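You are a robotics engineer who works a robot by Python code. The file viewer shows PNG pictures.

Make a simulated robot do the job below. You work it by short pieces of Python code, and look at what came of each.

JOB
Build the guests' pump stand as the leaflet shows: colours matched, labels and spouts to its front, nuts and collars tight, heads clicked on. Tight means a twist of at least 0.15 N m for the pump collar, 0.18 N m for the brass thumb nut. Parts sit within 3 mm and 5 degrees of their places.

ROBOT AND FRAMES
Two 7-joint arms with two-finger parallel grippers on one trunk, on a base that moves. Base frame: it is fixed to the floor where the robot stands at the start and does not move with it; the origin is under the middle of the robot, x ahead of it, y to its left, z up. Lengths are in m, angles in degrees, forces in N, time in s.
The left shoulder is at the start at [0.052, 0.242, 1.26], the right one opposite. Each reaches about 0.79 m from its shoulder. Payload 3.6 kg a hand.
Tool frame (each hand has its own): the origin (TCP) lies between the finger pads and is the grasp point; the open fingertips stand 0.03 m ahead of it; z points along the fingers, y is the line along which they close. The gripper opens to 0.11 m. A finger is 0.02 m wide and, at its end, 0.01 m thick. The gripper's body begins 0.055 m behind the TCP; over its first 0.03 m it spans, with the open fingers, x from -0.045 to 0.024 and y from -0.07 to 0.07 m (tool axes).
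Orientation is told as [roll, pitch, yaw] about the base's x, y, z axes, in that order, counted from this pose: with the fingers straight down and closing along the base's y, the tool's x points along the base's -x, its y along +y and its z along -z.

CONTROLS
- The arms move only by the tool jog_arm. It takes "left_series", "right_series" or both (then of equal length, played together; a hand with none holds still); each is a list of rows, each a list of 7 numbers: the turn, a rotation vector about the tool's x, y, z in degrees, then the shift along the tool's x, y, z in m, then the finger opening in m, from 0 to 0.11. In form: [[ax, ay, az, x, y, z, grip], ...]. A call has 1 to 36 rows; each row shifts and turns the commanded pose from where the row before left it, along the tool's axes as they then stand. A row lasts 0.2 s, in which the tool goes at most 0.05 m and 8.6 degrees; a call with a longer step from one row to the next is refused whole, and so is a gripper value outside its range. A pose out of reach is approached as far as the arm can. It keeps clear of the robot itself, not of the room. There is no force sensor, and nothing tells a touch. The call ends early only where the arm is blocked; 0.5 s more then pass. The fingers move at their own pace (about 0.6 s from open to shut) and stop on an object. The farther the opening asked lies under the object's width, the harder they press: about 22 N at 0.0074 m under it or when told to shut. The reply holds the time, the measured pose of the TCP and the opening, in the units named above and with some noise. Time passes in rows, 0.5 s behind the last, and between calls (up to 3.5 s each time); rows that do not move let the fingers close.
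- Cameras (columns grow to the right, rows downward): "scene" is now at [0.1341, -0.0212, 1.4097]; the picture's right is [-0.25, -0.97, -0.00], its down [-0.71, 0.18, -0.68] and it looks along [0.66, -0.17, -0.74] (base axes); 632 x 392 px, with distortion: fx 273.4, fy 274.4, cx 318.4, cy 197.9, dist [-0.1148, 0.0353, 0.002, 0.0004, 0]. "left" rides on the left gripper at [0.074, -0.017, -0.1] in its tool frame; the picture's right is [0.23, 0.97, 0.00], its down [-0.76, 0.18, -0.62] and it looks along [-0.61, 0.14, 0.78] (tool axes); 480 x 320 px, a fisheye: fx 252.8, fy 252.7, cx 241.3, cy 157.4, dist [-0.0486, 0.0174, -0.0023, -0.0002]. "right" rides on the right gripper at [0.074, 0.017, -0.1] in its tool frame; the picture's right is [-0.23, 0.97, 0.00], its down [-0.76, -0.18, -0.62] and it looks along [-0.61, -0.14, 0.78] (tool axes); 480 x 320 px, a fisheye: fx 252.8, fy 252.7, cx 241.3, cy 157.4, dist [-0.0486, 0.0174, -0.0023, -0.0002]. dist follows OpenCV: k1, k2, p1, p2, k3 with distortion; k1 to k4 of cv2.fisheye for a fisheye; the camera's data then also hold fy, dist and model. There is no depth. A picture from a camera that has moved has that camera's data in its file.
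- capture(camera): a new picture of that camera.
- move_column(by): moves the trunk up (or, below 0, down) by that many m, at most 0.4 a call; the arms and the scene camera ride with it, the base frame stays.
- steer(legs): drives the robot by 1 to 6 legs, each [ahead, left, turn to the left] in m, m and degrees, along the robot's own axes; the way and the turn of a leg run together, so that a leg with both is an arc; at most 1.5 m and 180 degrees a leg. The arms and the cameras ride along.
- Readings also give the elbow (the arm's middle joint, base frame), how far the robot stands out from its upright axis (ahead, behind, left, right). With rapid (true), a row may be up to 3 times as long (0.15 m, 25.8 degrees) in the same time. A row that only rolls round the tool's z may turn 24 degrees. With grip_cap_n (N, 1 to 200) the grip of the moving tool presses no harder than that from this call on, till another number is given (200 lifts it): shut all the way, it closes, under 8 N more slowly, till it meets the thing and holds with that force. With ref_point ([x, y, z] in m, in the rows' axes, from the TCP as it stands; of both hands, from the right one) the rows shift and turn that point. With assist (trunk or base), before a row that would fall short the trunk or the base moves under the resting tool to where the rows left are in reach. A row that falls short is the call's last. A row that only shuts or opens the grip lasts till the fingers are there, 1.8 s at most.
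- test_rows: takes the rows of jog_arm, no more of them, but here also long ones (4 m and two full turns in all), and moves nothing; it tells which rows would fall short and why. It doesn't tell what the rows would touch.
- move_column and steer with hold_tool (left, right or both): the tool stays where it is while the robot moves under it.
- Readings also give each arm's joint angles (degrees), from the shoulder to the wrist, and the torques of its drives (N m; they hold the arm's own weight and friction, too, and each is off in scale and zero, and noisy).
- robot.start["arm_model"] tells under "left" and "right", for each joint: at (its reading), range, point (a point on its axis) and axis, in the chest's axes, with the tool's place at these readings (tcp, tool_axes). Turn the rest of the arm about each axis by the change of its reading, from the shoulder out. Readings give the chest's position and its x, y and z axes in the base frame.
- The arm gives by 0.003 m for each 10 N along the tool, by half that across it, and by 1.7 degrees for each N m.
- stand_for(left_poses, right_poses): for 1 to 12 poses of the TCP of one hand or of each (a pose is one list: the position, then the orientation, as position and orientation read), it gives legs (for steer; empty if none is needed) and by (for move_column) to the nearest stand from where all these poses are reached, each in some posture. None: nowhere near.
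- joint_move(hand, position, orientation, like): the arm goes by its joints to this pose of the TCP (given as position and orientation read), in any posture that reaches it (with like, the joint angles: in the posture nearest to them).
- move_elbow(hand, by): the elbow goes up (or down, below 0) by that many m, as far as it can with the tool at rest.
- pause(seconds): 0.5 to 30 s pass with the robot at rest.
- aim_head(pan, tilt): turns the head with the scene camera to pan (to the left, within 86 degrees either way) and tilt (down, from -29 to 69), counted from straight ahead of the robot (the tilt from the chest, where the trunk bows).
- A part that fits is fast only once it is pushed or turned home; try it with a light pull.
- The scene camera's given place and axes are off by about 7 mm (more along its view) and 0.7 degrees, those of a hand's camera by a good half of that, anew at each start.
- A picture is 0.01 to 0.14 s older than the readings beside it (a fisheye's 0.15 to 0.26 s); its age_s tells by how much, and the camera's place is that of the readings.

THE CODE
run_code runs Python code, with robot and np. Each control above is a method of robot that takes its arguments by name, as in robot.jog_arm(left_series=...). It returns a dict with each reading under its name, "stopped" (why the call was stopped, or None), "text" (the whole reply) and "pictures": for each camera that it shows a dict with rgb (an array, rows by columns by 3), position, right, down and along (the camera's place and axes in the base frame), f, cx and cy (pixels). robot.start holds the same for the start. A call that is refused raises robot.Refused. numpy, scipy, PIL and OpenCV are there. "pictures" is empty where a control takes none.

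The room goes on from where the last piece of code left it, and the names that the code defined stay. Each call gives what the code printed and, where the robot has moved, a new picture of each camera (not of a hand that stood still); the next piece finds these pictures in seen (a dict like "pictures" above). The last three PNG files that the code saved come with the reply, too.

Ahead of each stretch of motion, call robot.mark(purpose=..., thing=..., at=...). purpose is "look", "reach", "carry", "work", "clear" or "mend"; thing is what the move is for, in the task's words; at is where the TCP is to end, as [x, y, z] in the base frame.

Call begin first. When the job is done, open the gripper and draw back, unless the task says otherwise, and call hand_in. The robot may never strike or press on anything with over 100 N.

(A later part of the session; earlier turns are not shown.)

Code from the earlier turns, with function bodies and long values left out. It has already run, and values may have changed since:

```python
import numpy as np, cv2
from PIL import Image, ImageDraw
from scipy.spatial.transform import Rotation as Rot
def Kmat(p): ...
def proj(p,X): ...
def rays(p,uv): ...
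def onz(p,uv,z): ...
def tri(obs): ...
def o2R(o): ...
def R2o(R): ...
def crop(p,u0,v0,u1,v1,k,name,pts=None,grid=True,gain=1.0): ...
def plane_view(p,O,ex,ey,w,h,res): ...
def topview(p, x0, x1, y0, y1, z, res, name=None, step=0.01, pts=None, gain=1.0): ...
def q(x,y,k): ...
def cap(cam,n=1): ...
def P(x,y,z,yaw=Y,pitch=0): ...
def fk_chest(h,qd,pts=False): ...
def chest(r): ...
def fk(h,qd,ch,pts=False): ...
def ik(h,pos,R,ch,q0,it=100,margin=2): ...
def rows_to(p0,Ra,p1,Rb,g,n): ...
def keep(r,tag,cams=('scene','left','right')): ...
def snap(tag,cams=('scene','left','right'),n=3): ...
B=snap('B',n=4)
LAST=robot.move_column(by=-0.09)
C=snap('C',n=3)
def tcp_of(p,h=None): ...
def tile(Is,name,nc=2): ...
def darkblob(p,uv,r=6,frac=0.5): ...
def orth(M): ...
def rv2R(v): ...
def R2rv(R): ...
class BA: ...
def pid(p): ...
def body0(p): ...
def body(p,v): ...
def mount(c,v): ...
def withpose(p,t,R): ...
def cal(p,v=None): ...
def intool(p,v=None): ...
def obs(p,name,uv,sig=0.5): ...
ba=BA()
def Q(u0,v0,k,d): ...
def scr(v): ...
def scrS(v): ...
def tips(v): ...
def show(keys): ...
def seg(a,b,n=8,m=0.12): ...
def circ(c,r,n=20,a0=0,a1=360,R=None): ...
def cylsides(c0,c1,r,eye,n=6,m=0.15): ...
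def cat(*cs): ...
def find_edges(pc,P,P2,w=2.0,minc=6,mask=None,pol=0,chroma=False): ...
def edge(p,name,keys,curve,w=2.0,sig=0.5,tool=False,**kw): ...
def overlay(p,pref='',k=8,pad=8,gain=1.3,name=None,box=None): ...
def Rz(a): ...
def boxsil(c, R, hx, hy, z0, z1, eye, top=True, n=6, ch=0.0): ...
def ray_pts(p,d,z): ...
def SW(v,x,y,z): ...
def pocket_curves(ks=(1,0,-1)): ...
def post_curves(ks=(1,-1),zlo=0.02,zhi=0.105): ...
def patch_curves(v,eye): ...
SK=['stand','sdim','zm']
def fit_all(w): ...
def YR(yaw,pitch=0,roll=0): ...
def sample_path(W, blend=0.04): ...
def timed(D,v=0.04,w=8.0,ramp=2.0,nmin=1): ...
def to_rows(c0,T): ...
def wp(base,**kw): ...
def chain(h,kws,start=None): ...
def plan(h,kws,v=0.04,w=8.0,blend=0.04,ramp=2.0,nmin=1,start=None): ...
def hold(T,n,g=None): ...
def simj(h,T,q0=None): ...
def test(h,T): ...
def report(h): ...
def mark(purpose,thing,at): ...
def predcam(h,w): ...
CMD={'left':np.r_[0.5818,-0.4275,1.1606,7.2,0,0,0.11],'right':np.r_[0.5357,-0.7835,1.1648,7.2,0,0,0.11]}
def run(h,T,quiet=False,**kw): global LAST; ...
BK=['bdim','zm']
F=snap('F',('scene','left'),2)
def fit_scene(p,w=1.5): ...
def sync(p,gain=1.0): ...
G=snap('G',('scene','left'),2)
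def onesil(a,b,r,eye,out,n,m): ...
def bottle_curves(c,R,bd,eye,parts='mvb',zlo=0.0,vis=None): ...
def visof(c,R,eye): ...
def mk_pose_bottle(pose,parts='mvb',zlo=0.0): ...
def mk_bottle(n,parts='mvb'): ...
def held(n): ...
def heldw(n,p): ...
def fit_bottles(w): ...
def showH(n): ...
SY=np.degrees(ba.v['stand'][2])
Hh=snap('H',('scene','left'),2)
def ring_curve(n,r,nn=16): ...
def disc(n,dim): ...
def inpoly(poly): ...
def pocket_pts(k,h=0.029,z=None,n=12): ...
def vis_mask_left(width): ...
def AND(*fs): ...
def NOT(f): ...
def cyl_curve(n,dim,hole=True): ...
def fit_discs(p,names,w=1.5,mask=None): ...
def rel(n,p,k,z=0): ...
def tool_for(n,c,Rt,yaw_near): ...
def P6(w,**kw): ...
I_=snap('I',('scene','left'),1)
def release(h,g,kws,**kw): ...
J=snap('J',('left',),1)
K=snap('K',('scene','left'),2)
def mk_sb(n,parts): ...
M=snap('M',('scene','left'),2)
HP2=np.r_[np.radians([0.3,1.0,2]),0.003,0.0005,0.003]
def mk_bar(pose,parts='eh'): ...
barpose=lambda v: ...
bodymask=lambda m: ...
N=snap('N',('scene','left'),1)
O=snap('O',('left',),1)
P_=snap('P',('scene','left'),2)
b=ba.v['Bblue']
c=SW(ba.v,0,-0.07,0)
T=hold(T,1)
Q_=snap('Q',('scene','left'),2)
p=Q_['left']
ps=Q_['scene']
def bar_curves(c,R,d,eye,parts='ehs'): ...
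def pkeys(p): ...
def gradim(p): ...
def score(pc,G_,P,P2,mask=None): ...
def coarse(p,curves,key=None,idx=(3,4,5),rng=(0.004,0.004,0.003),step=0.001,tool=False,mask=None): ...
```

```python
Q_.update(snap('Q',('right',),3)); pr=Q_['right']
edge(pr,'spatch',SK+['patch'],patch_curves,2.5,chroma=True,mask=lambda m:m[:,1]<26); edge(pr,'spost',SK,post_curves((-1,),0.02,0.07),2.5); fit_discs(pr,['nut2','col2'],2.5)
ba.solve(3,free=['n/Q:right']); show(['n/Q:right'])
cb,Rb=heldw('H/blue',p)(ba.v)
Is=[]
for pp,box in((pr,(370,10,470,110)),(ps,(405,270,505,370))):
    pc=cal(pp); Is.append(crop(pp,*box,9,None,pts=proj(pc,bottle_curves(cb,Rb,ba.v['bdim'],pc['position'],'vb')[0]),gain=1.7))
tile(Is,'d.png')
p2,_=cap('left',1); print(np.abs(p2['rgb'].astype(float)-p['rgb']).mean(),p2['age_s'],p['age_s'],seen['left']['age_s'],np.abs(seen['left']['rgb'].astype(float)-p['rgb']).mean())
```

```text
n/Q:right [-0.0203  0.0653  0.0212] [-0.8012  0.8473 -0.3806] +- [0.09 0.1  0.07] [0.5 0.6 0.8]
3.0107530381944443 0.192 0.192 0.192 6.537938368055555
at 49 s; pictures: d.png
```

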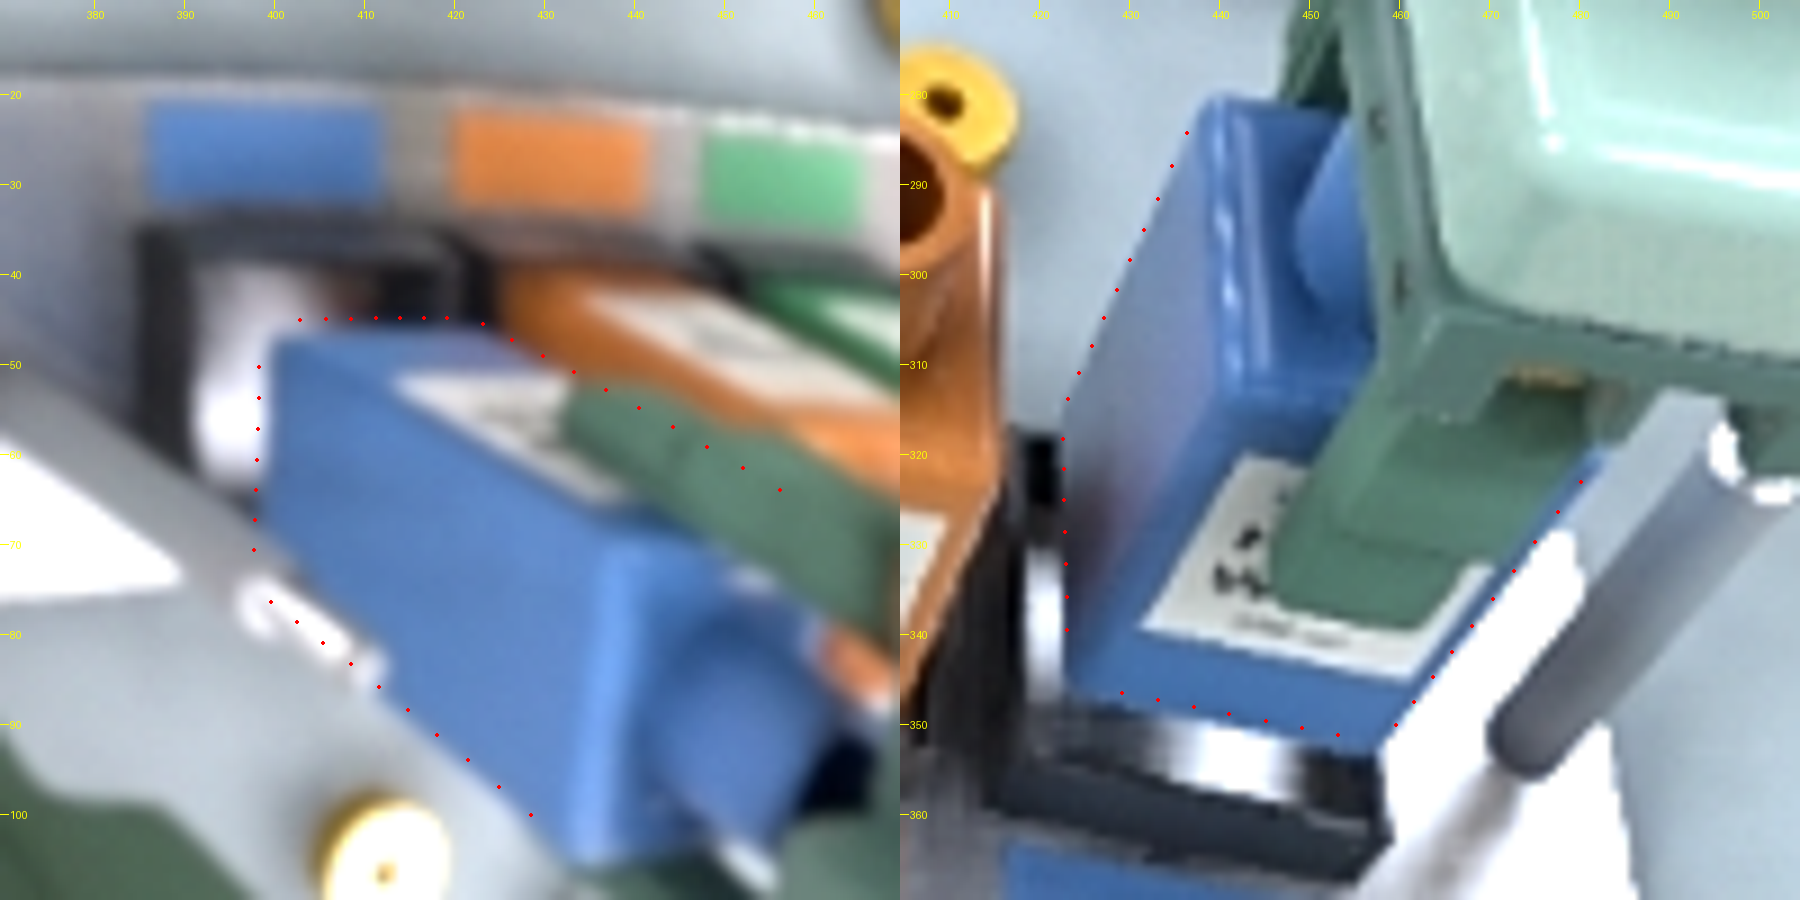

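```python
def shift(a,b,box):
    u0,v0,u1,v1=box; A=a[v0:v1,u0:u1].astype(np.float32).mean(2); B_=b[v0:v1,u0:u1].astype(np.float32).mean(2)
    Wm=np.eye(2,3,dtype=np.float32)
    cv2.findTransformECC(A,B_,Wm,cv2.MOTION_TRANSLATION,(3,50,1e-5),None,3); return Wm[:,2].round(2)
p3,_=cap('left',1)
for nm,x in(('seen',seen['left']),('p2',p2),('p3',p3)): print(nm,shift(p['rgb'],x['rgb'],(325,40,380,90)),shift(p['rgb'],x['rgb'],(230,0,310,60)),x['rgb'].mean(),x['position'])
ps2,_=cap('scene',1); print('scene',shift(ps['rgb'],ps2['rgb'],(420,270,470,356)),shift(ps['rgb'],ps2['rgb'],(310,270,410,380)))
print('right vs C',shift(C['right']['rgb'],pr['rgb'],(375,10,470,35)),shift(C['right']['rgb'],pr['rgb'],(400,95,425,118)),pr['position']-C['right']['position'],ba.v['n/C:right'])
tile([overlay(pr,'',9,box=(350,10,480,130)),overlay(ps,'',6,box=(290,265,470,392))],'d.png')
```

```text
seen [-0.02  0.  ] [0. 0.] 108.22795138888888 [ 0.5385 -0.4604  1.1312]
p2 [-0.  0.] [ 0. -0.] 111.76264973958334 [ 0.5385 -0.4604  1.1312]
p3 [-0.01  0.01] [ 0. -0.] 112.90919270833334 [ 0.5385 -0.4604  1.1312]
scene [-0.  0.] [0. 0.]
right vs C [-0.9   1.36] [-0.29  1.42] [ 0.0003 -0.0002 -0.001 ] [ 0.0005 -0.0011 -0.0012  0.0005 -0.0001  0.    ]
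at 49 s; pictures: none, as the robot has not moved
```

```python
def tile(Is,name,nc=2):
    w=max(i.size[0] for i in Is);h=max(i.size[1] for i in Is); nr=(len(Is)+nc-1)//nc
    T=Image.new('RGB',(w*nc,h*nr))
    for k,i in enumerate(Is): T.paste(i,((k%nc)*w,(k//nc)*h))
    if max(T.size)>1980: f=1980/max(T.size); T=T.resize((int(T.size[0]*f),int(T.size[1]*f)),Image.LANCZOS)
    T.save(name)
ba.sg['n/Q:right'][:3]=np.radians(0.3)
for w in(2.5,1.3):
    edge(pr,'spatch',SK+['patch'],patch_curves,w,chroma=True); edge(pr,'spost',SK,post_curves((-1,),0.02,0.06),w); fit_discs(pr,['nut2'],w)
    ba.solve(3,free=['n/Q:right'])
show(['n/Q:right'])
cb,Rb=heldw('H/blue',p)(ba.v)
pc=cal(pr); I1=overlay(pr,'',8,box=(350,10,480,125)); D_=ImageDraw.Draw(I1)
for u,v in proj(pc,bottle_curves(cb,Rb,ba.v['bdim'],pc['position'],'vb')[0]):
    x=(u-350+.5)*8;y=(v-10+.5)*8; D_.ellipse([x-2,y-2,x+2,y+2],fill=(255,255,0))
tile([I1,overlay(ps,'',6,box=(290,265,470,392))],'d.png')
```

```text
n/Q:right [-0.0754  0.0858  0.0373] [-0.5532  1.2213 -0.256 ] +- [0.13 0.14 0.08] [0.7 0.7 0.9]
at 49 s; pictures: d.png
```

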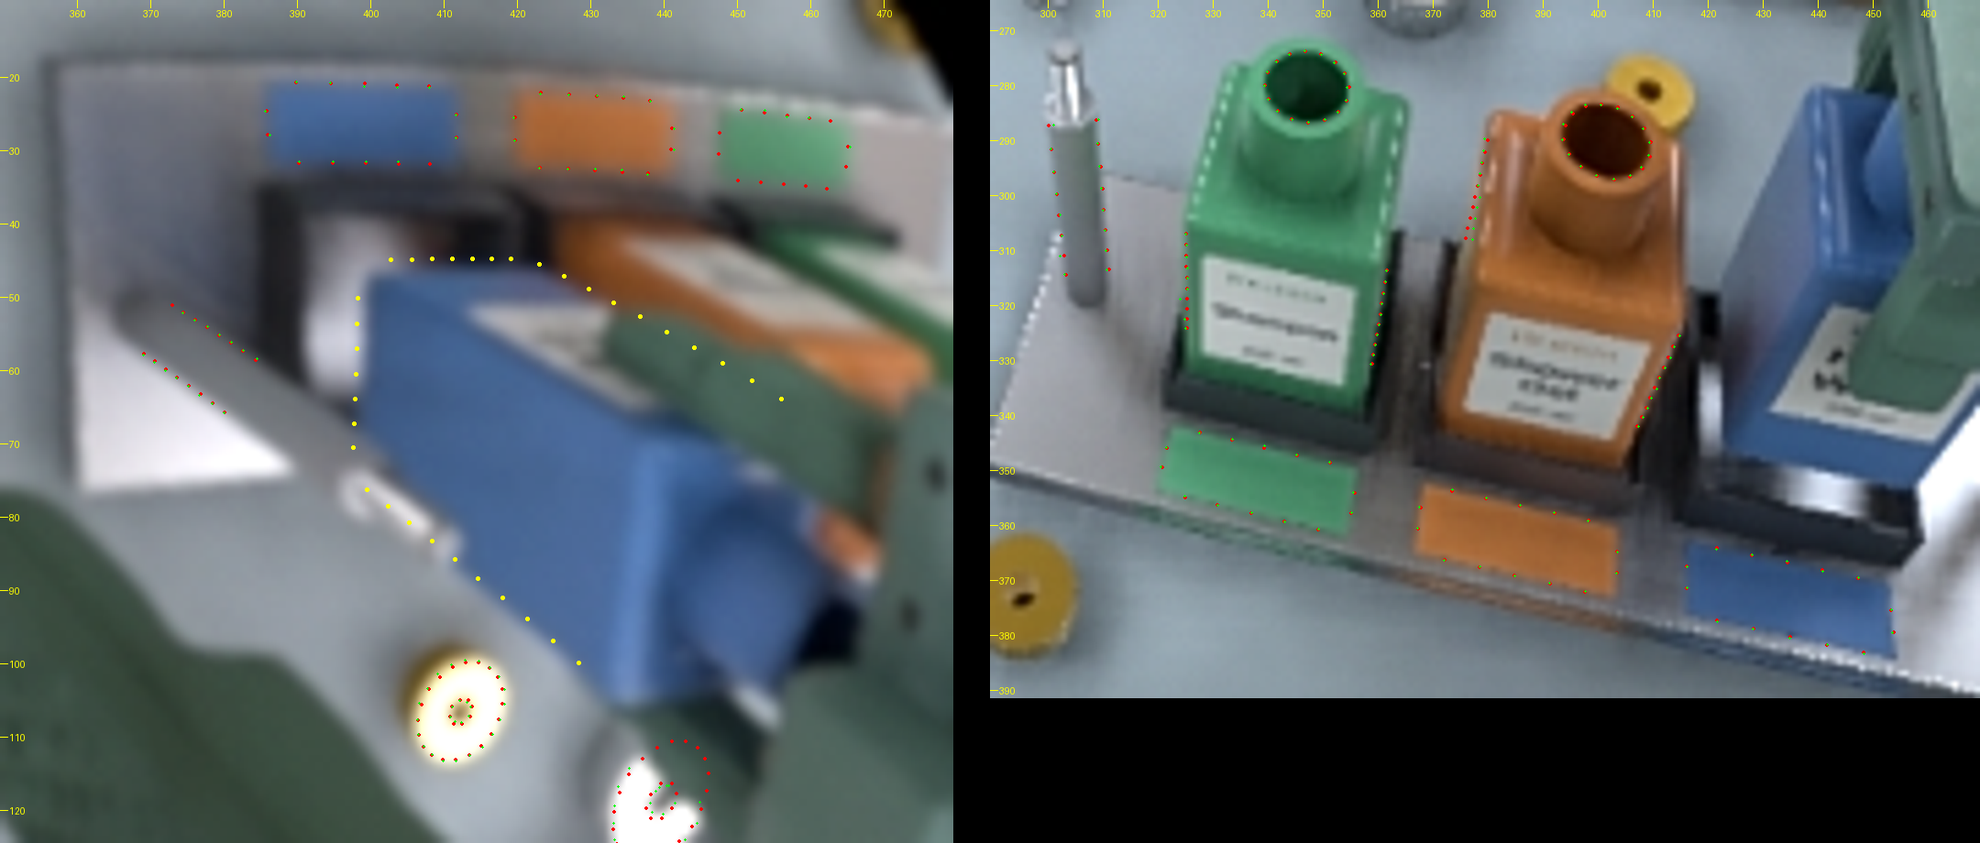

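```python
print(pr['age_s'],ps['age_s'])
ba.drop(lambda n:n.startswith('Q:right'))
ba.sg['n/Q:left'][3:]=0.004
def rest(t=0.5):
    global LAST
    LAST=robot.pause(seconds=t); report('left')
rest()
Q2=snap('Q2',('scene','left'),2); p=Q2['left']; ps=Q2['scene']
coarse(p,[cyl_curve('nut2','ndim'),cyl_curve('col2','cdim'),mk_sb('Sorange','mo')],rng=(0.003,0.003,0.002))
for w in(1.8,1.2):
    edge(p,'hblue',['H/blue']+BK,mk_pose_bottle(held('H/blue'),'mvbn'),w,tool=True,mask=bodymask,minc=4)
    edge(p,'spatch',SK+['patch'],patch_curves,w,chroma=True,mask=inpoly([(170,0),(213,0),(206,45),(195,97),(170,97)]))
    edge(p,'eorange',['Sorange']+BK,mk_sb('Sorange','mo'),w)
    fit_discs(p,['col2','nut2'],w)
    edge(p,'bar',['bar','pdim'],mk_bar(barpose),min(w,1.5),mask=vis_mask_left(0.05))
    ba.solve(3,free=['n/Q2:left','H/blue'])
show(['n/Q2:left']); showH('H/blue'); rel('H/blue',p,-0.07,ba.v['sdim'][3])
```

```text
0.227 0.026
t49.7 left cmd [ 0.5649 -0.5328  1.032 ] [-84.   0.   0.] err mm [-2.4  1.  -1.1] deg [ 0.  -0.2 -0.4] w 0.0497 stop None
    q [124.9, -6.9, -105.9, 91.6, 141.1, -85.5, 24.0] tq [12.63, 1.04, 4.47, -3.3, 0.06, 0.05, 0.22] chest z 1.1746 elb [0.5063, -0.2585, 1.2998]
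coarse n/Q2:left [0. 0. 0.]
n/Q2:left [ 0.0714 -0.0129  0.0551] [ 0.1283 -0.1218 -0.776 ] +- [0.04 0.04 0.04] [0.1 0.1 0.2]
H/blue deg [ 0.07 -0.13  0.35] mm [-0.69  0.02 92.25] +- [0.08 0.1  0.41] [0.11 0.16 0.25]
offset mm (world) [ 0.7   0.04 31.92] tilt deg [-0.07 -0.24] yaw -83.91
at 50 s; pictures: scene
```

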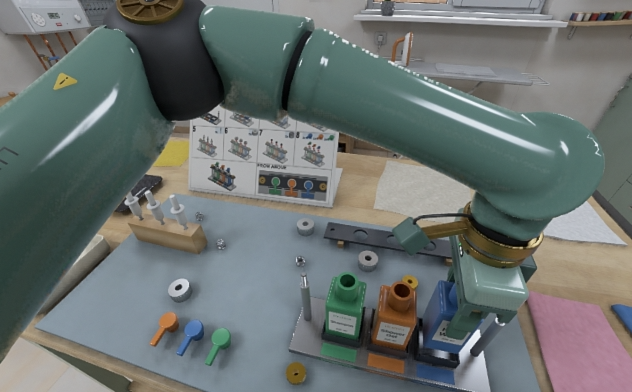

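```python
def pkeys(p):
    ba.add('n/'+pid(p),np.zeros(6),np.r_[[np.radians(0.1)]*3,[0.0007]*3])
    return ['n/'+pid(p),'m/'+p['cam']]+(['odo'] if p['tag']=='start' else [])
for k in ba.sg:
    if k.startswith('n/') and k.endswith('left'):
        ba.sg[k][3:]=0.0007; ba.sg[k][:3]=np.radians(0.1)
        if k[2:-5] in('J','K','O','P'): ba.sg[k][5]=0.002
        if k[2:-5] in('Q','D'): ba.sg[k][3:]=0.002; ba.sg[k][:3]=np.radians(0.2)
sync(p)
tg=tool_for('H/blue',SW(ba.v,0,-0.07,ba.v['sdim'][3]),Rz(ba.v['stand'][2]-np.pi/2),-84); print(tg)
mark('carry','blue bottle',tg)
T=plan('left',[P6(tg+[0,0,0.027,0,0,0]),dict(z=tg[2]-0.0008)],v=0.008,blend=0.0015,ramp=1.5)
run('left',T)
R_1=snap('R',('scene','left'),1); p=R_1['left']
coarse(p,[cyl_curve('nut2','ndim'),cyl_curve('col2','cdim'),mk_sb('Sorange','mo')],rng=(0.002,0.002,0.003))
fit_discs(p,['col2','nut2'],1.5); edge(p,'eorange',['Sorange']+BK,mk_sb('Sorange','mo'),1.5);edge(p,'bar',['bar','pdim'],mk_bar(barpose),1.5,mask=vis_mask_left(0.05))
ba.solve(3,free=['n/R:left']); show(['n/R:left']); rel('H/blue',p,-0.07,ba.v['sdim'][3])
```

```text
sync mm [-1.9  0.7 -1.8] deg(y,p,r) [-0.26  0.04  0.16]
[  0.5627  -0.5323   0.9983 -84.4026   0.1311  -0.0752]
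t51.4 left cmd [ 0.5627 -0.5323  0.9975] [-84.4   0.1  -0.1] err mm [ 0.1 -0.7  0.9] deg [-0.1 -0.4  0.1] w 0.0497 stop None
    q [121.6, -7.8, -108.1, 92.4, 136.1, -82.2, 24.7] tq [12.91, 0.49, 4.75, -2.56, 0.15, 0.1, 0.21] chest z 1.1746 elb [0.5109, -0.2633, 1.2821]
coarse n/R:left [0. 0. 1.]
n/R:left [ 0.1153  0.092  -0.0121] [0.1937 0.1063 0.282 ] +- [0.04 0.03 0.04] [0.1 0.1 0.2]
offset mm (world) [ 0.65 -0.71 -0.14] tilt deg [ 0.02 -0.27] yaw -83.92
at 51 s; pictures: scene, left
```

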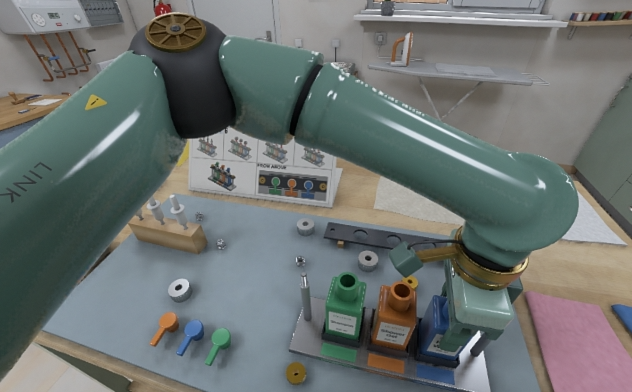

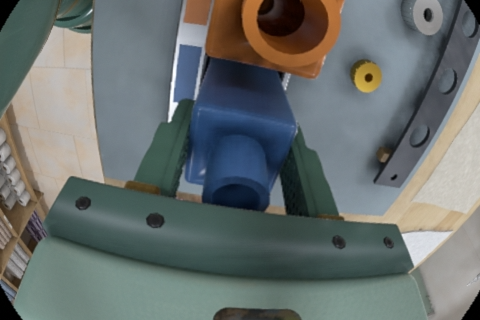

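```python
def post_pts(k,zs=0.110,rs=0.0035):
    v=ba.v; y=k*v['sdim'][4]
    return np.vstack([circ(SW(v,0,y,zs),0.006,16)[0],circ(SW(v,0,y,v['sdim'][5]),rs,12)[0]])
Is=[]
for pp,k,box,kk in((P_['left'],1,(365,0,415,45),14),(I_['left'],1,(250,15,305,70),12),(K['scene'],-1,(485,298,520,335),18),(J['left'],1,(235,0,290,55),12)):
    Is.append(crop(pp,*box,kk,None,pts=proj(cal(pp),post_pts(k))))
tile(Is,'a.png')
def shoulder_pts(c,R,z,h=0.021):
    cs=[c+R@np.array([a*h,b*h,z]) for a,b in((1,1),(-1,1),(-1,-1),(1,-1))]
    return np.vstack([seg(cs[i],cs[(i+1)%4],8,0)[0] for i in range(4)]+[circ(c+R@[0,0,z],0.0138,24,R=R)[0]])
cb,Rb=held('H/green')(ba.v)
I1=crop(G['left'],170,90,310,215,7,None,pts=proj(intool(G['left']),shoulder_pts(cb,Rb,0.096)),gain=1.4)
c_=ba.v['Sorange']; I2=crop(P_['scene'],365,275,425,335,14,None,pts=proj(cal(P_['scene']),shoulder_pts(c_[[0,1,3]],Rz(c_[2]),0.096)),gain=1.4)
tile([I1,I2],'b.png')
```

```text
at 51 s; pictures: a.png, b.png
```

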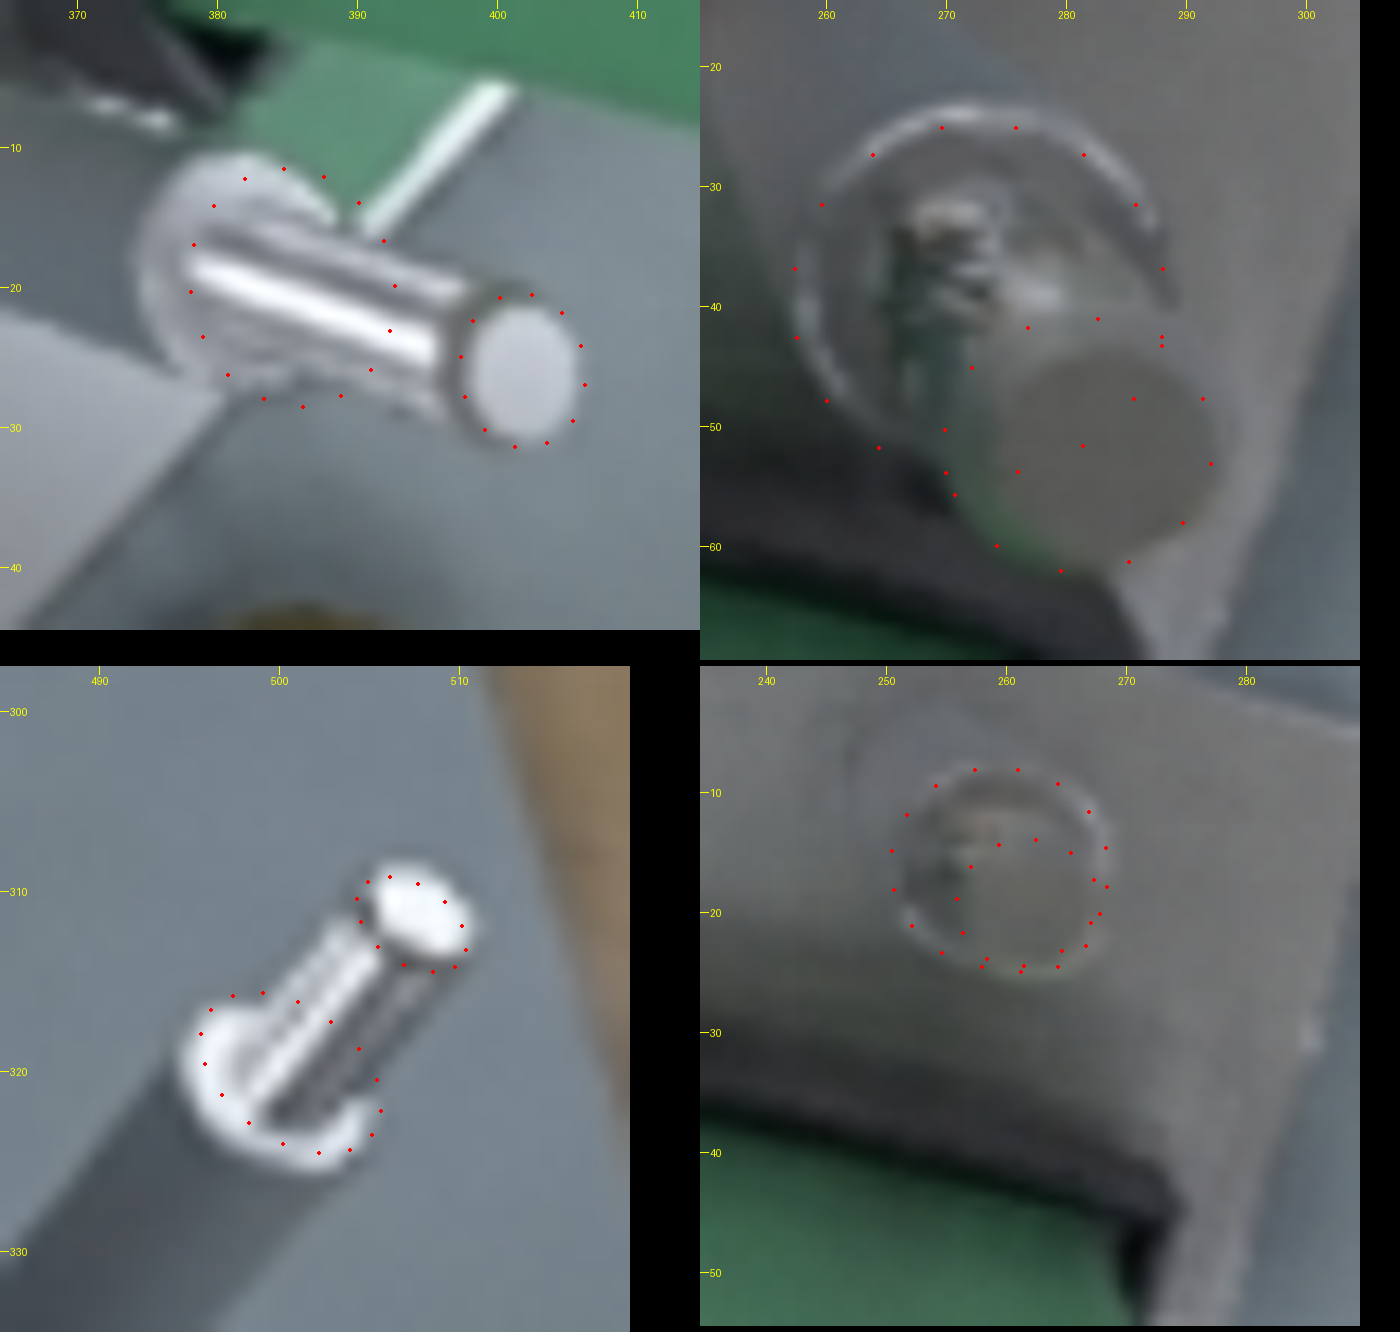

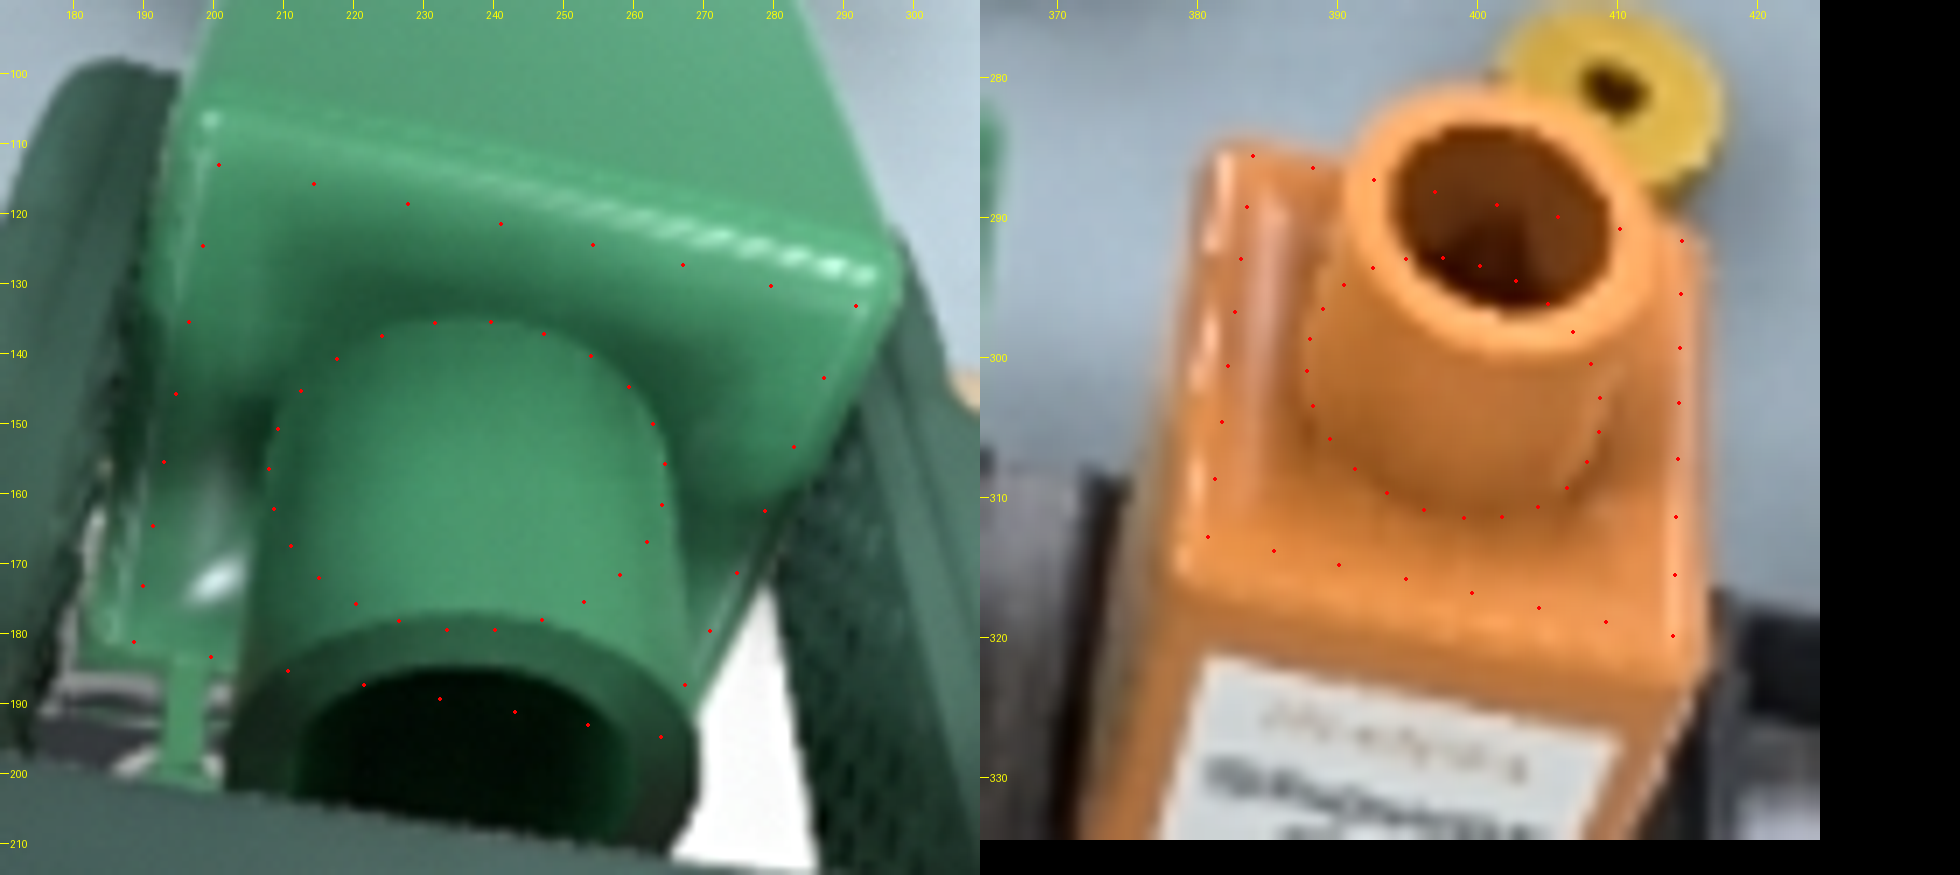

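```python
ba.v['sdim'][7]=ba.p0['sdim'][7]=0.004; ba.v['sdim'][8]=ba.p0['sdim'][8]=0.1075
mark('clear','blue bottle',[0.563,-0.532,1.078])
a=wp(CMD['left'],d=[-0.0003,0.0005,0]); st=wp(a,g=0.068)
run('left',np.vstack([a,st,plan('left',[dict(z=1.078,g=0.07,pitch=0,roll=0)],start=st,ramp=1.5)]))
b=ba.v['bar']
mark('reach','bar',[b[0],b[1],0.938])
T=plan('left',[dict(p=[0.66,-0.49,1.075]),dict(p=[b[0],b[1],1.01],yaw=np.degrees(b[2])-90,g=0.066),dict(z=0.962)],v=0.04,blend=0.04)
print(len(T),test('left',T)); run('left',T,quiet=True); rest()
U=snap('U',('scene','left'),2)
```

```text
t53.6 left cmd [ 0.5624 -0.5318  1.078 ] [-84.4   0.    0. ] err mm [ 1.8 -0.5  0.8] deg [ 0.  -0.2  0. ] w 0.07 stop None
    q [129.1, -5.8, -102.2, 89.5, 147.9, -91.6, 24.1] tq [13.1, 1.65, 4.35, -3.32, 0.12, 0.04, 0.28] chest z 1.1746 elb [0.4925, -0.2519, 1.3195]
9 every row is in reach
t56.4 left cmd [ 0.7544 -0.4407  0.962 ] [-84.   0.   0.] err mm [1.9 1.5 2.8] deg [ 0.1  0.2 -0.1] w 0.0669 stop None
    q [105.9, -8.1, -109.3, 45.9, 138.2, -96.6, -10.5] tq [17.66, -1.95, 2.91, -2.46, 0.06, -0.03, 0.24] chest z 1.1715 elb [0.5308, -0.2609, 1.1941]
at 56 s; pictures: scene, left
```

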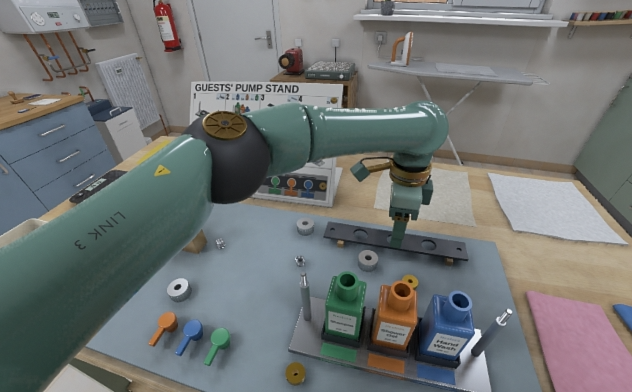

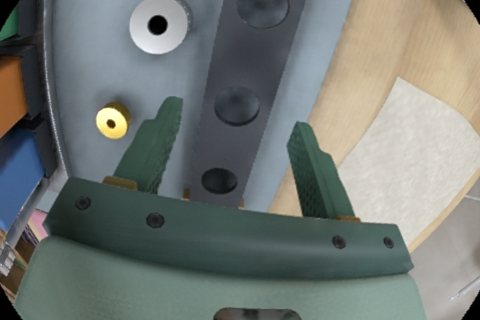

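```python
p=U['left']; ps=U['scene']
ba.add('Sblue',np.r_[SW(ba.v,0,-0.07,0)[:2],ba.v['stand'][2]+np.pi,ba.v['zm']+ba.v['sdim'][3]],0.05)
coarse(p,[cyl_curve('nut2','ndim'),cyl_curve('col2','cdim')],rng=(0.003,0.003,0.002))
def fit_scene(ps,w=1.5,bott=('green','orange','blue'),posts=(1,-1)):
    edge(ps,'spatch',SK+['patch'],patch_curves,w,chroma=True)
    if posts: edge(ps,'spost',SK,post_curves(posts,0.02,0.10),w)
    for n in bott: edge(ps,'e'+n,['S'+n]+BK,mk_sb('S'+n,'mv'),w)
for w in(1.8,1.2):
    fit_discs(p,['col2','nut2'],w); edge(p,'bar',['bar','pdim'],mk_bar(barpose),w,mask=vis_mask_left(0.067),minc=4)
    fit_scene(ps,w); ba.solve(2)
ba.bad(1.8); show(['n/U:left','m/left','bar','pdim','stand','Sgreen','Sorange','Sblue','zm','ndim','cdim','nut1','nut2']); 
for n,k in(('green',1),('orange',0),('blue',-1)): print(n,((ba.v['S'+n][[0,1,3]]-SW(ba.v,0,k*0.07,ba.v['sdim'][3]))*1000).round(1),np.degrees(ba.v['S'+n][2]-ba.v['stand'][2])-180)
overlay(p,'',5,name='a.png',box=(80,0,340,220),gain=1.5)
```

```text
coarse n/U:left [ 0. -1.  1.]
  bad start:left/baseFL [-3.2  0.4]
  bad start:right/postL [0.4 3. ]
n/U:left [-0.0354  0.0079  0.0463] [-0.0281 -1.0659  0.1813] +- [0.09 0.09 0.06] [0.3 0.3 0.3]
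m/left [0.207  0.1386 0.331 ] [ 1.4816 -0.5613  0.2969] +- [0.04 0.04 0.04] [0.1 0.4 0.6]
bar [ 0.7546 -0.4406  0.1047  0.9133] [0.3 0.3 1.1 0.8]
pdim [0.023  0.1448 0.015  0.0701 0.13   0.0045 0.0049] [0.1 0.2 0.1 0.1 3.  3.  0.2]
stand [ 0.5556 -0.4631  0.104 ] [0.2 0.2 0.9]
Sgreen [ 0.5483 -0.3937  3.2572  0.9059] [0.2 0.2 6.1 0.8]
Sorange [ 0.5563 -0.463   3.2241  0.9053] [0.2 0.2 6.7 0.8]
Sblue [ 0.5639 -0.5333  3.2593  0.9044] [ 1.9  1.  35.9  2.8]
zm [0.8935] [0.8]
ndim [0.0141 0.0038] [0.  0.1]
cdim [0.0191 0.0061] [0. 0.]
nut1 [ 0.4576 -0.3497  0.9093] [0.3 0.3 0.9]
nut2 [ 0.6647 -0.4838  0.9096] [0.3 0.3 0.8]
green [-0.  -0.2  0. ] 0.6660994896929537
orange [ 0.8  0.1 -0.6] -1.2313772097380138
blue [ 1.  -0.6 -1.5] 0.7831492374905622
at 56 s; pictures: a.png
```

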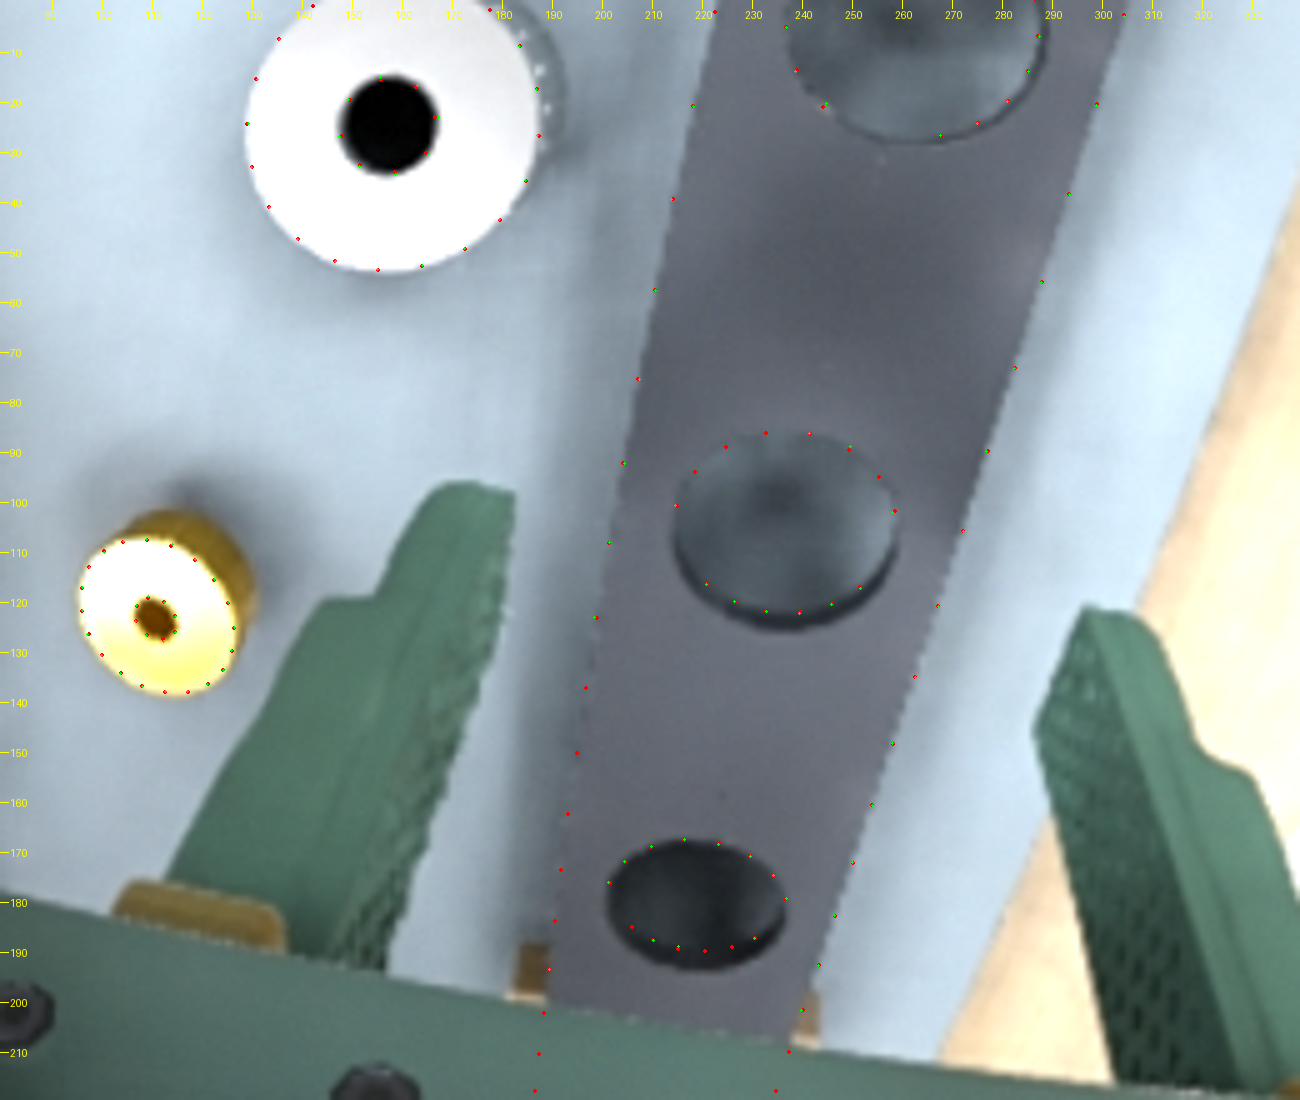

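```python
sync(p); b=ba.v['bar']
T=plan('left',[dict(p=[b[0],b[1],0.953],yaw=np.degrees(b[2])-90,pitch=0,roll=0,g=0.06),dict(z=0.9372,g=0.056)],v=0.012,blend=0.004,ramp=1.5)
run('left',hold(T,1,0.037))
V_=snap('V',('scene','left'),2); p=V_['left']
coarse(p,[cyl_curve('nut2','ndim'),cyl_curve('col2','cdim')],rng=(0.002,0.002,0.002))
HPb=np.r_[np.radians([0.5,1.5,1.0]),0.003,0.0005,0.003]
ba.add('H/bar',[0,0,np.pi/2,0,0,0.024],HPb)
for w in(2,1.2):
    fit_discs(p,['col2','nut2'],w); edge(p,'hbar',['H/bar','pdim'],mk_bar(held('H/bar')),w,tool=True,mask=vis_mask_left(0.046),minc=4)
    ba.solve(3,free=['n/V:left','H/bar'])
show(['n/V:left']); showH('H/bar'); print(body(p,ba.v)[0]); cb,Rb=heldw('H/bar',p)(ba.v); print(cb,Rot.from_matrix(Rb).as_euler('xyz',degrees=True))
overlay(p,'',5,name='a.png',box=(80,0,340,220),gain=1.5)
```

```text
sync mm [0.9 0.4 2.9] deg(y,p,r) [ 0.02  0.19 -0.17]
t57.9 left cmd [ 0.7546 -0.4406  0.9372] [-84.   0.   0.] err mm [-1.1  0.5 -0.8] deg [-0.1 -0.5  0.1] w 0.0455 stop None
    q [103.0, -7.7, -109.8, 46.9, 134.2, -92.6, -11.2] tq [17.58, -2.73, 2.61, -1.97, 0.08, -0.04, 0.26] chest z 1.1715 elb [0.5318, -0.2593, 1.1815]
coarse n/V:left [1. 1. 1.]
n/V:left [ 0.0065  0.0103 -0.0562] [0.6086 0.8264 0.3693] +- [0.09 0.1  0.07] [0.1 0.1 0.3]
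H/bar deg [-0.    0.33 89.84] mm [-0.57 -0.05 22.93] +- [0.38 0.56 0.09] [0.16 0.09 0.27]
[ 0.7542 -0.4403  0.9365]
[ 0.7544 -0.4409  0.9136] [-0.0241 -0.2344  5.885 ]
at 58 s; pictures: scene, left, a.png
```

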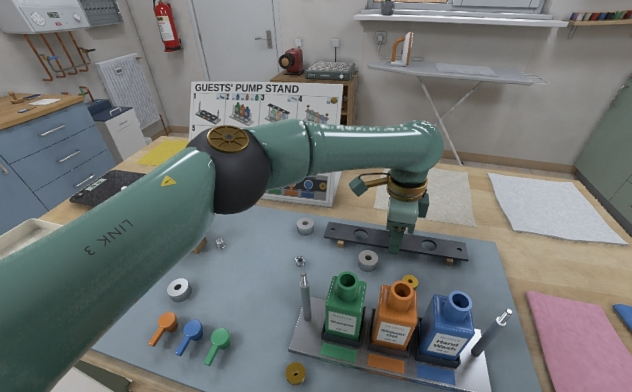

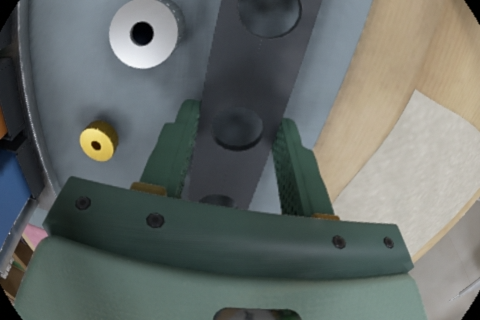

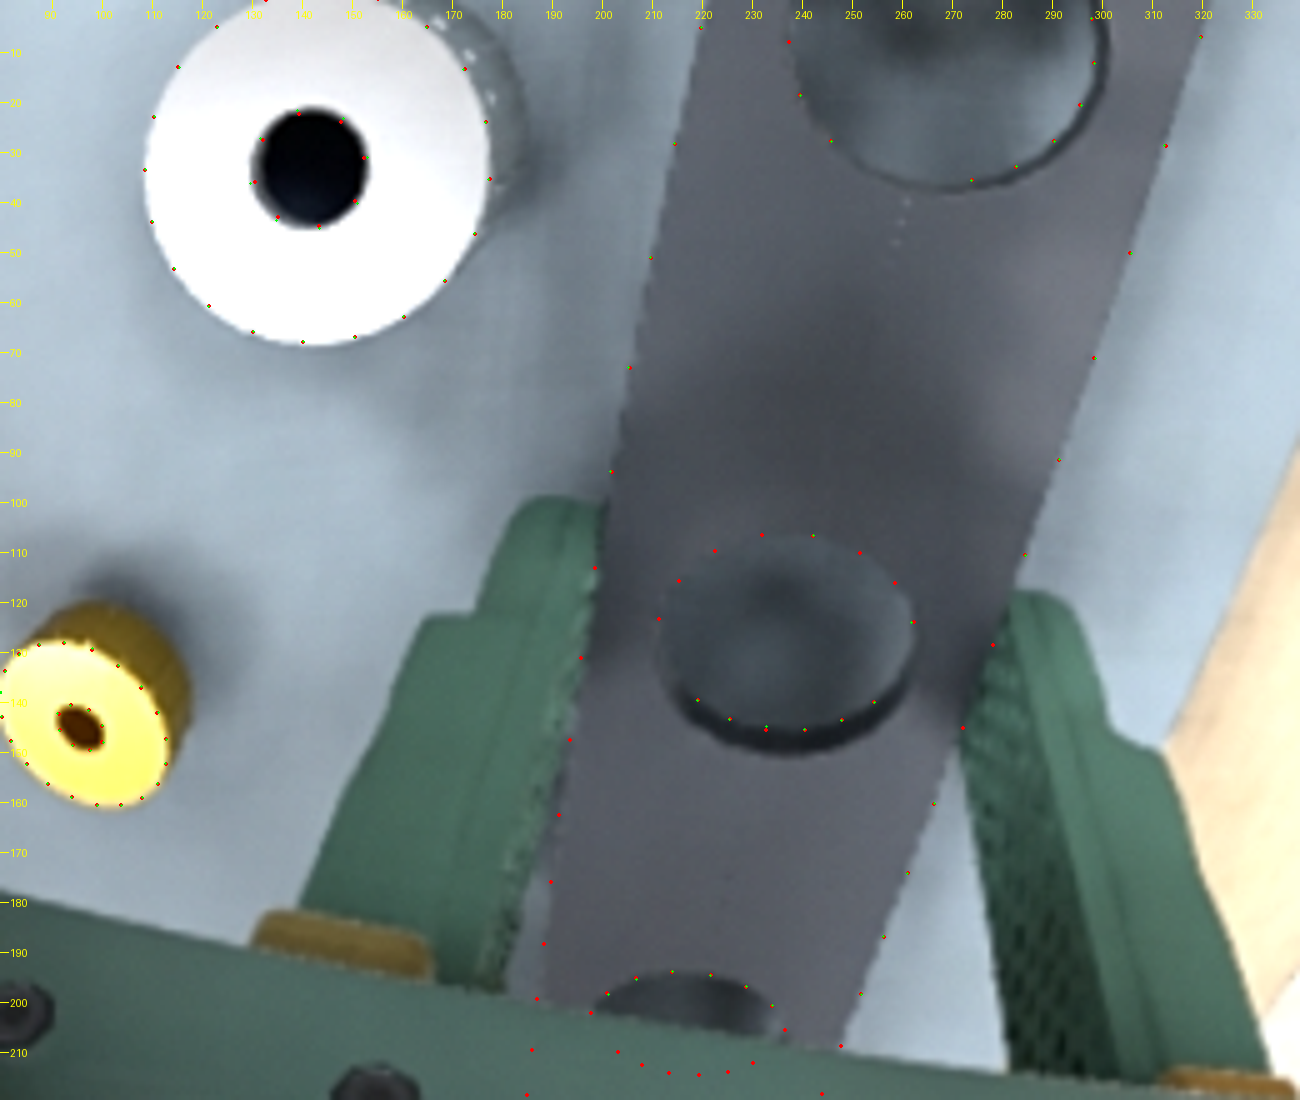

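```python
sync(p)
ZSEAT=ba.v['zm'][0]+0.1078
tg=tool_for('H/bar',np.r_[SW(ba.v,0,0,0)[:2],1.0352+0.005],Rz(ba.v['stand'][2]),-84); print(tg)
mark('carry','bar',[tg[0],tg[1],1.03])
T=plan('left',[dict(z=1.0),dict(p=[0.69,-0.448,1.088]),P6(tg+[0,0,0.026,0,0,0]),P6(tg)],v=0.032,blend=0.03,ramp=2.5)
print(len(T),test('left',T)); run('left',T,quiet=True); rest()
W_=snap('W',('scene','left','right'),3)
```

```text
sync mm [-0.4  0.3 -0.7] deg(y,p,r) [ 0.05 -0.23  0.44]
[  0.5555  -0.4624   1.0631 -83.8819  -0.2067   0.209 ]
13 every row is in reach
t61.4 left cmd [ 0.5555 -0.4624  1.0631] [-83.9  -0.2   0.2] err mm [-1.  -1.5  0.7] deg [ 0.3  0.1 -0.1] w 0.0455 stop None
    q [130.2, 6.3, -104.6, 103.8, 143.9, -87.7, 24.1] tq [12.44, -0.11, 4.57, -3.5, 0.06, 0.03, 0.24] chest z 1.1697 elb [0.4921, -0.1852, 1.3195]
at 61 s; pictures: scene, left
```

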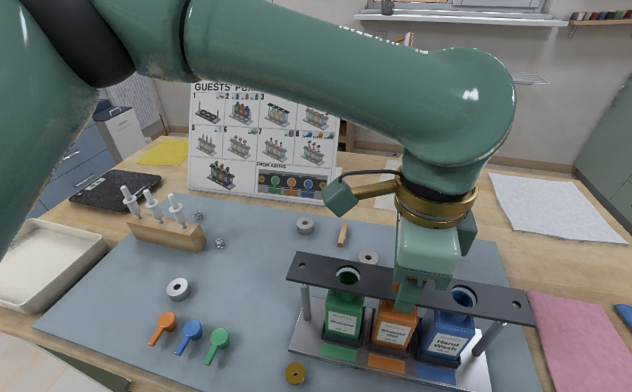

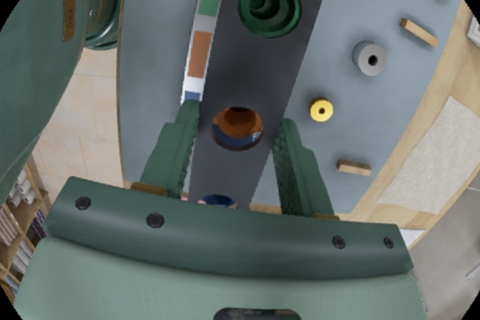

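```python
p=W_['left']; ps=W_['scene']; pr=W_['right']
ba.add('H/bar2',ba.v['H/bar'],HPb); ba.p0['H/bar2'][4]=0
coarse(p,[cyl_curve('nut2','ndim'),cyl_curve('col2','cdim')],rng=(0.002,0.002,0.002))
pkeys(pr); ba.sg['n/W:right'][:3]=np.radians(0.2)
for w in(2,1.2):
    fit_discs(p,['col2','nut2'],w)
    edge(p,'spatch',SK+['patch'],patch_curves,w,chroma=True,mask=inpoly([(180,0),(218,0),(202,93),(178,93)]))
    edge(p,'egreen',['Sgreen']+BK,mk_sb('Sgreen','m'),w)
    edge(p,'hbar',['H/bar2','pdim'],mk_bar(held('H/bar2')),w,tool=True,mask=vis_mask_left(0.046),minc=4)
    edge(ps,'spatch',SK+['patch'],patch_curves,w,chroma=True); edge(ps,'spost',SK,post_curves((1,-1),0.02,0.09),w)
    edge(ps,'hbar',['H/bar2','pdim']+pkeys(p),mk_bar(heldw('H/bar2',p),'e'),w,mask=NOT(inpoly([(392,220),(462,220),(450,290),(420,315),(390,315)])))
    edge(pr,'spatch',SK+['patch'],patch_curves,w,chroma=True); edge(pr,'spost',SK,post_curves((-1,),0.02,0.08),w)
    ba.solve(2)
    edge(pr,'hbar',['H/bar2','pdim']+pkeys(p),mk_bar(heldw('H/bar2',p),'e'),w,mask=lambda m:m[:,0]<445)
ba.solve(2)
ba.bad(1.8); show(['n/W:left','n/W:scene','n/W:right','Sgreen','Sorange','Sblue','stand']); showH('H/bar2')
def bar_rel(n,p):
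    cb,Rb=heldw(n,p)(ba.v); print('bar',cb,Rot.from_matrix(Rb).as_euler('xyz',degrees=True),'stand yaw',np.degrees(ba.v['stand'][2]))
    for nm,y,tgt in(('postL',0.13,SW(ba.v,0,0.13,0)),('green',0.07,ba.v['Sgreen']),('orange',0,ba.v['Sorange']),('blue',-0.07,ba.v['Sblue']),('postR',-0.13,SW(ba.v,0,-0.13,0))):
        x=cb+Rb@[0,y,-0.005]; print(' ',nm,((x[:2]-tgt[:2])*1000).round(2),'bottom z',x[2].round(4))
bar_rel('H/bar2',p)
overlay(p,'',6,name='a.png',box=(150,0,400,220),gain=1.5); overlay(ps,'',7,name='b.png',box=(275,235,545,392),gain=1.5);overlay(pr,'',9,name='c.png',box=(340,10,480,140),gain=1.5)
```

```text
coarse n/W:left [ 1.  0. -2.]
  bad start:left/baseFL [-3.2  0.5]
  bad start:right/postL [0.4 3.1]
n/W:left [-0.0611 -0.0199 -0.0048] [ 0.2074  0.217  -0.5274] +- [0.07 0.05 0.05] [0.2 0.3 0.3]
n/W:scene [-0.0066 -0.023  -0.0138] [-0.0229  0.0471 -0.9015] +- [0.07 0.07 0.06] [0.5 0.5 0.4]
n/W:right [-0.0758  0.1007  0.0338] [-0.5689  0.4177 -0.4374] +- [0.1  0.14 0.13] [0.5 0.5 0.6]
Sgreen [ 0.5483 -0.3938  3.2571  0.9059] [0.2 0.2 6.  0.8]
Sorange [ 0.5563 -0.4631  3.2239  0.9053] [0.2 0.2 6.6 0.8]
Sblue [ 0.564  -0.5334  3.2601  0.9042] [ 1.9  1.  35.9  2.7]
stand [ 0.5555 -0.4632  0.1041] [0.2 0.2 0.8]
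H/bar2 deg [-0.48  0.31 89.74] mm [-0.55  0.03 22.89] +- [0.27 0.3  0.08] [0.24 0.11 0.7 ]
bar [ 0.5549 -0.4637  1.0404] [-0.1266  0.4054  5.7816] stand yaw 5.964475633384784
  postL [-0.28 -0.55] bottom z 1.0352
  green [-0.53 -0.34] bottom z 1.0353
  orange [-1.48 -0.67] bottom z 1.0354
  blue [-2.06  0.  ] bottom z 1.0356
  postR [-1.1  -0.63] bottom z 1.0357
at 61 s; pictures: a.png, b.png, c.png
```

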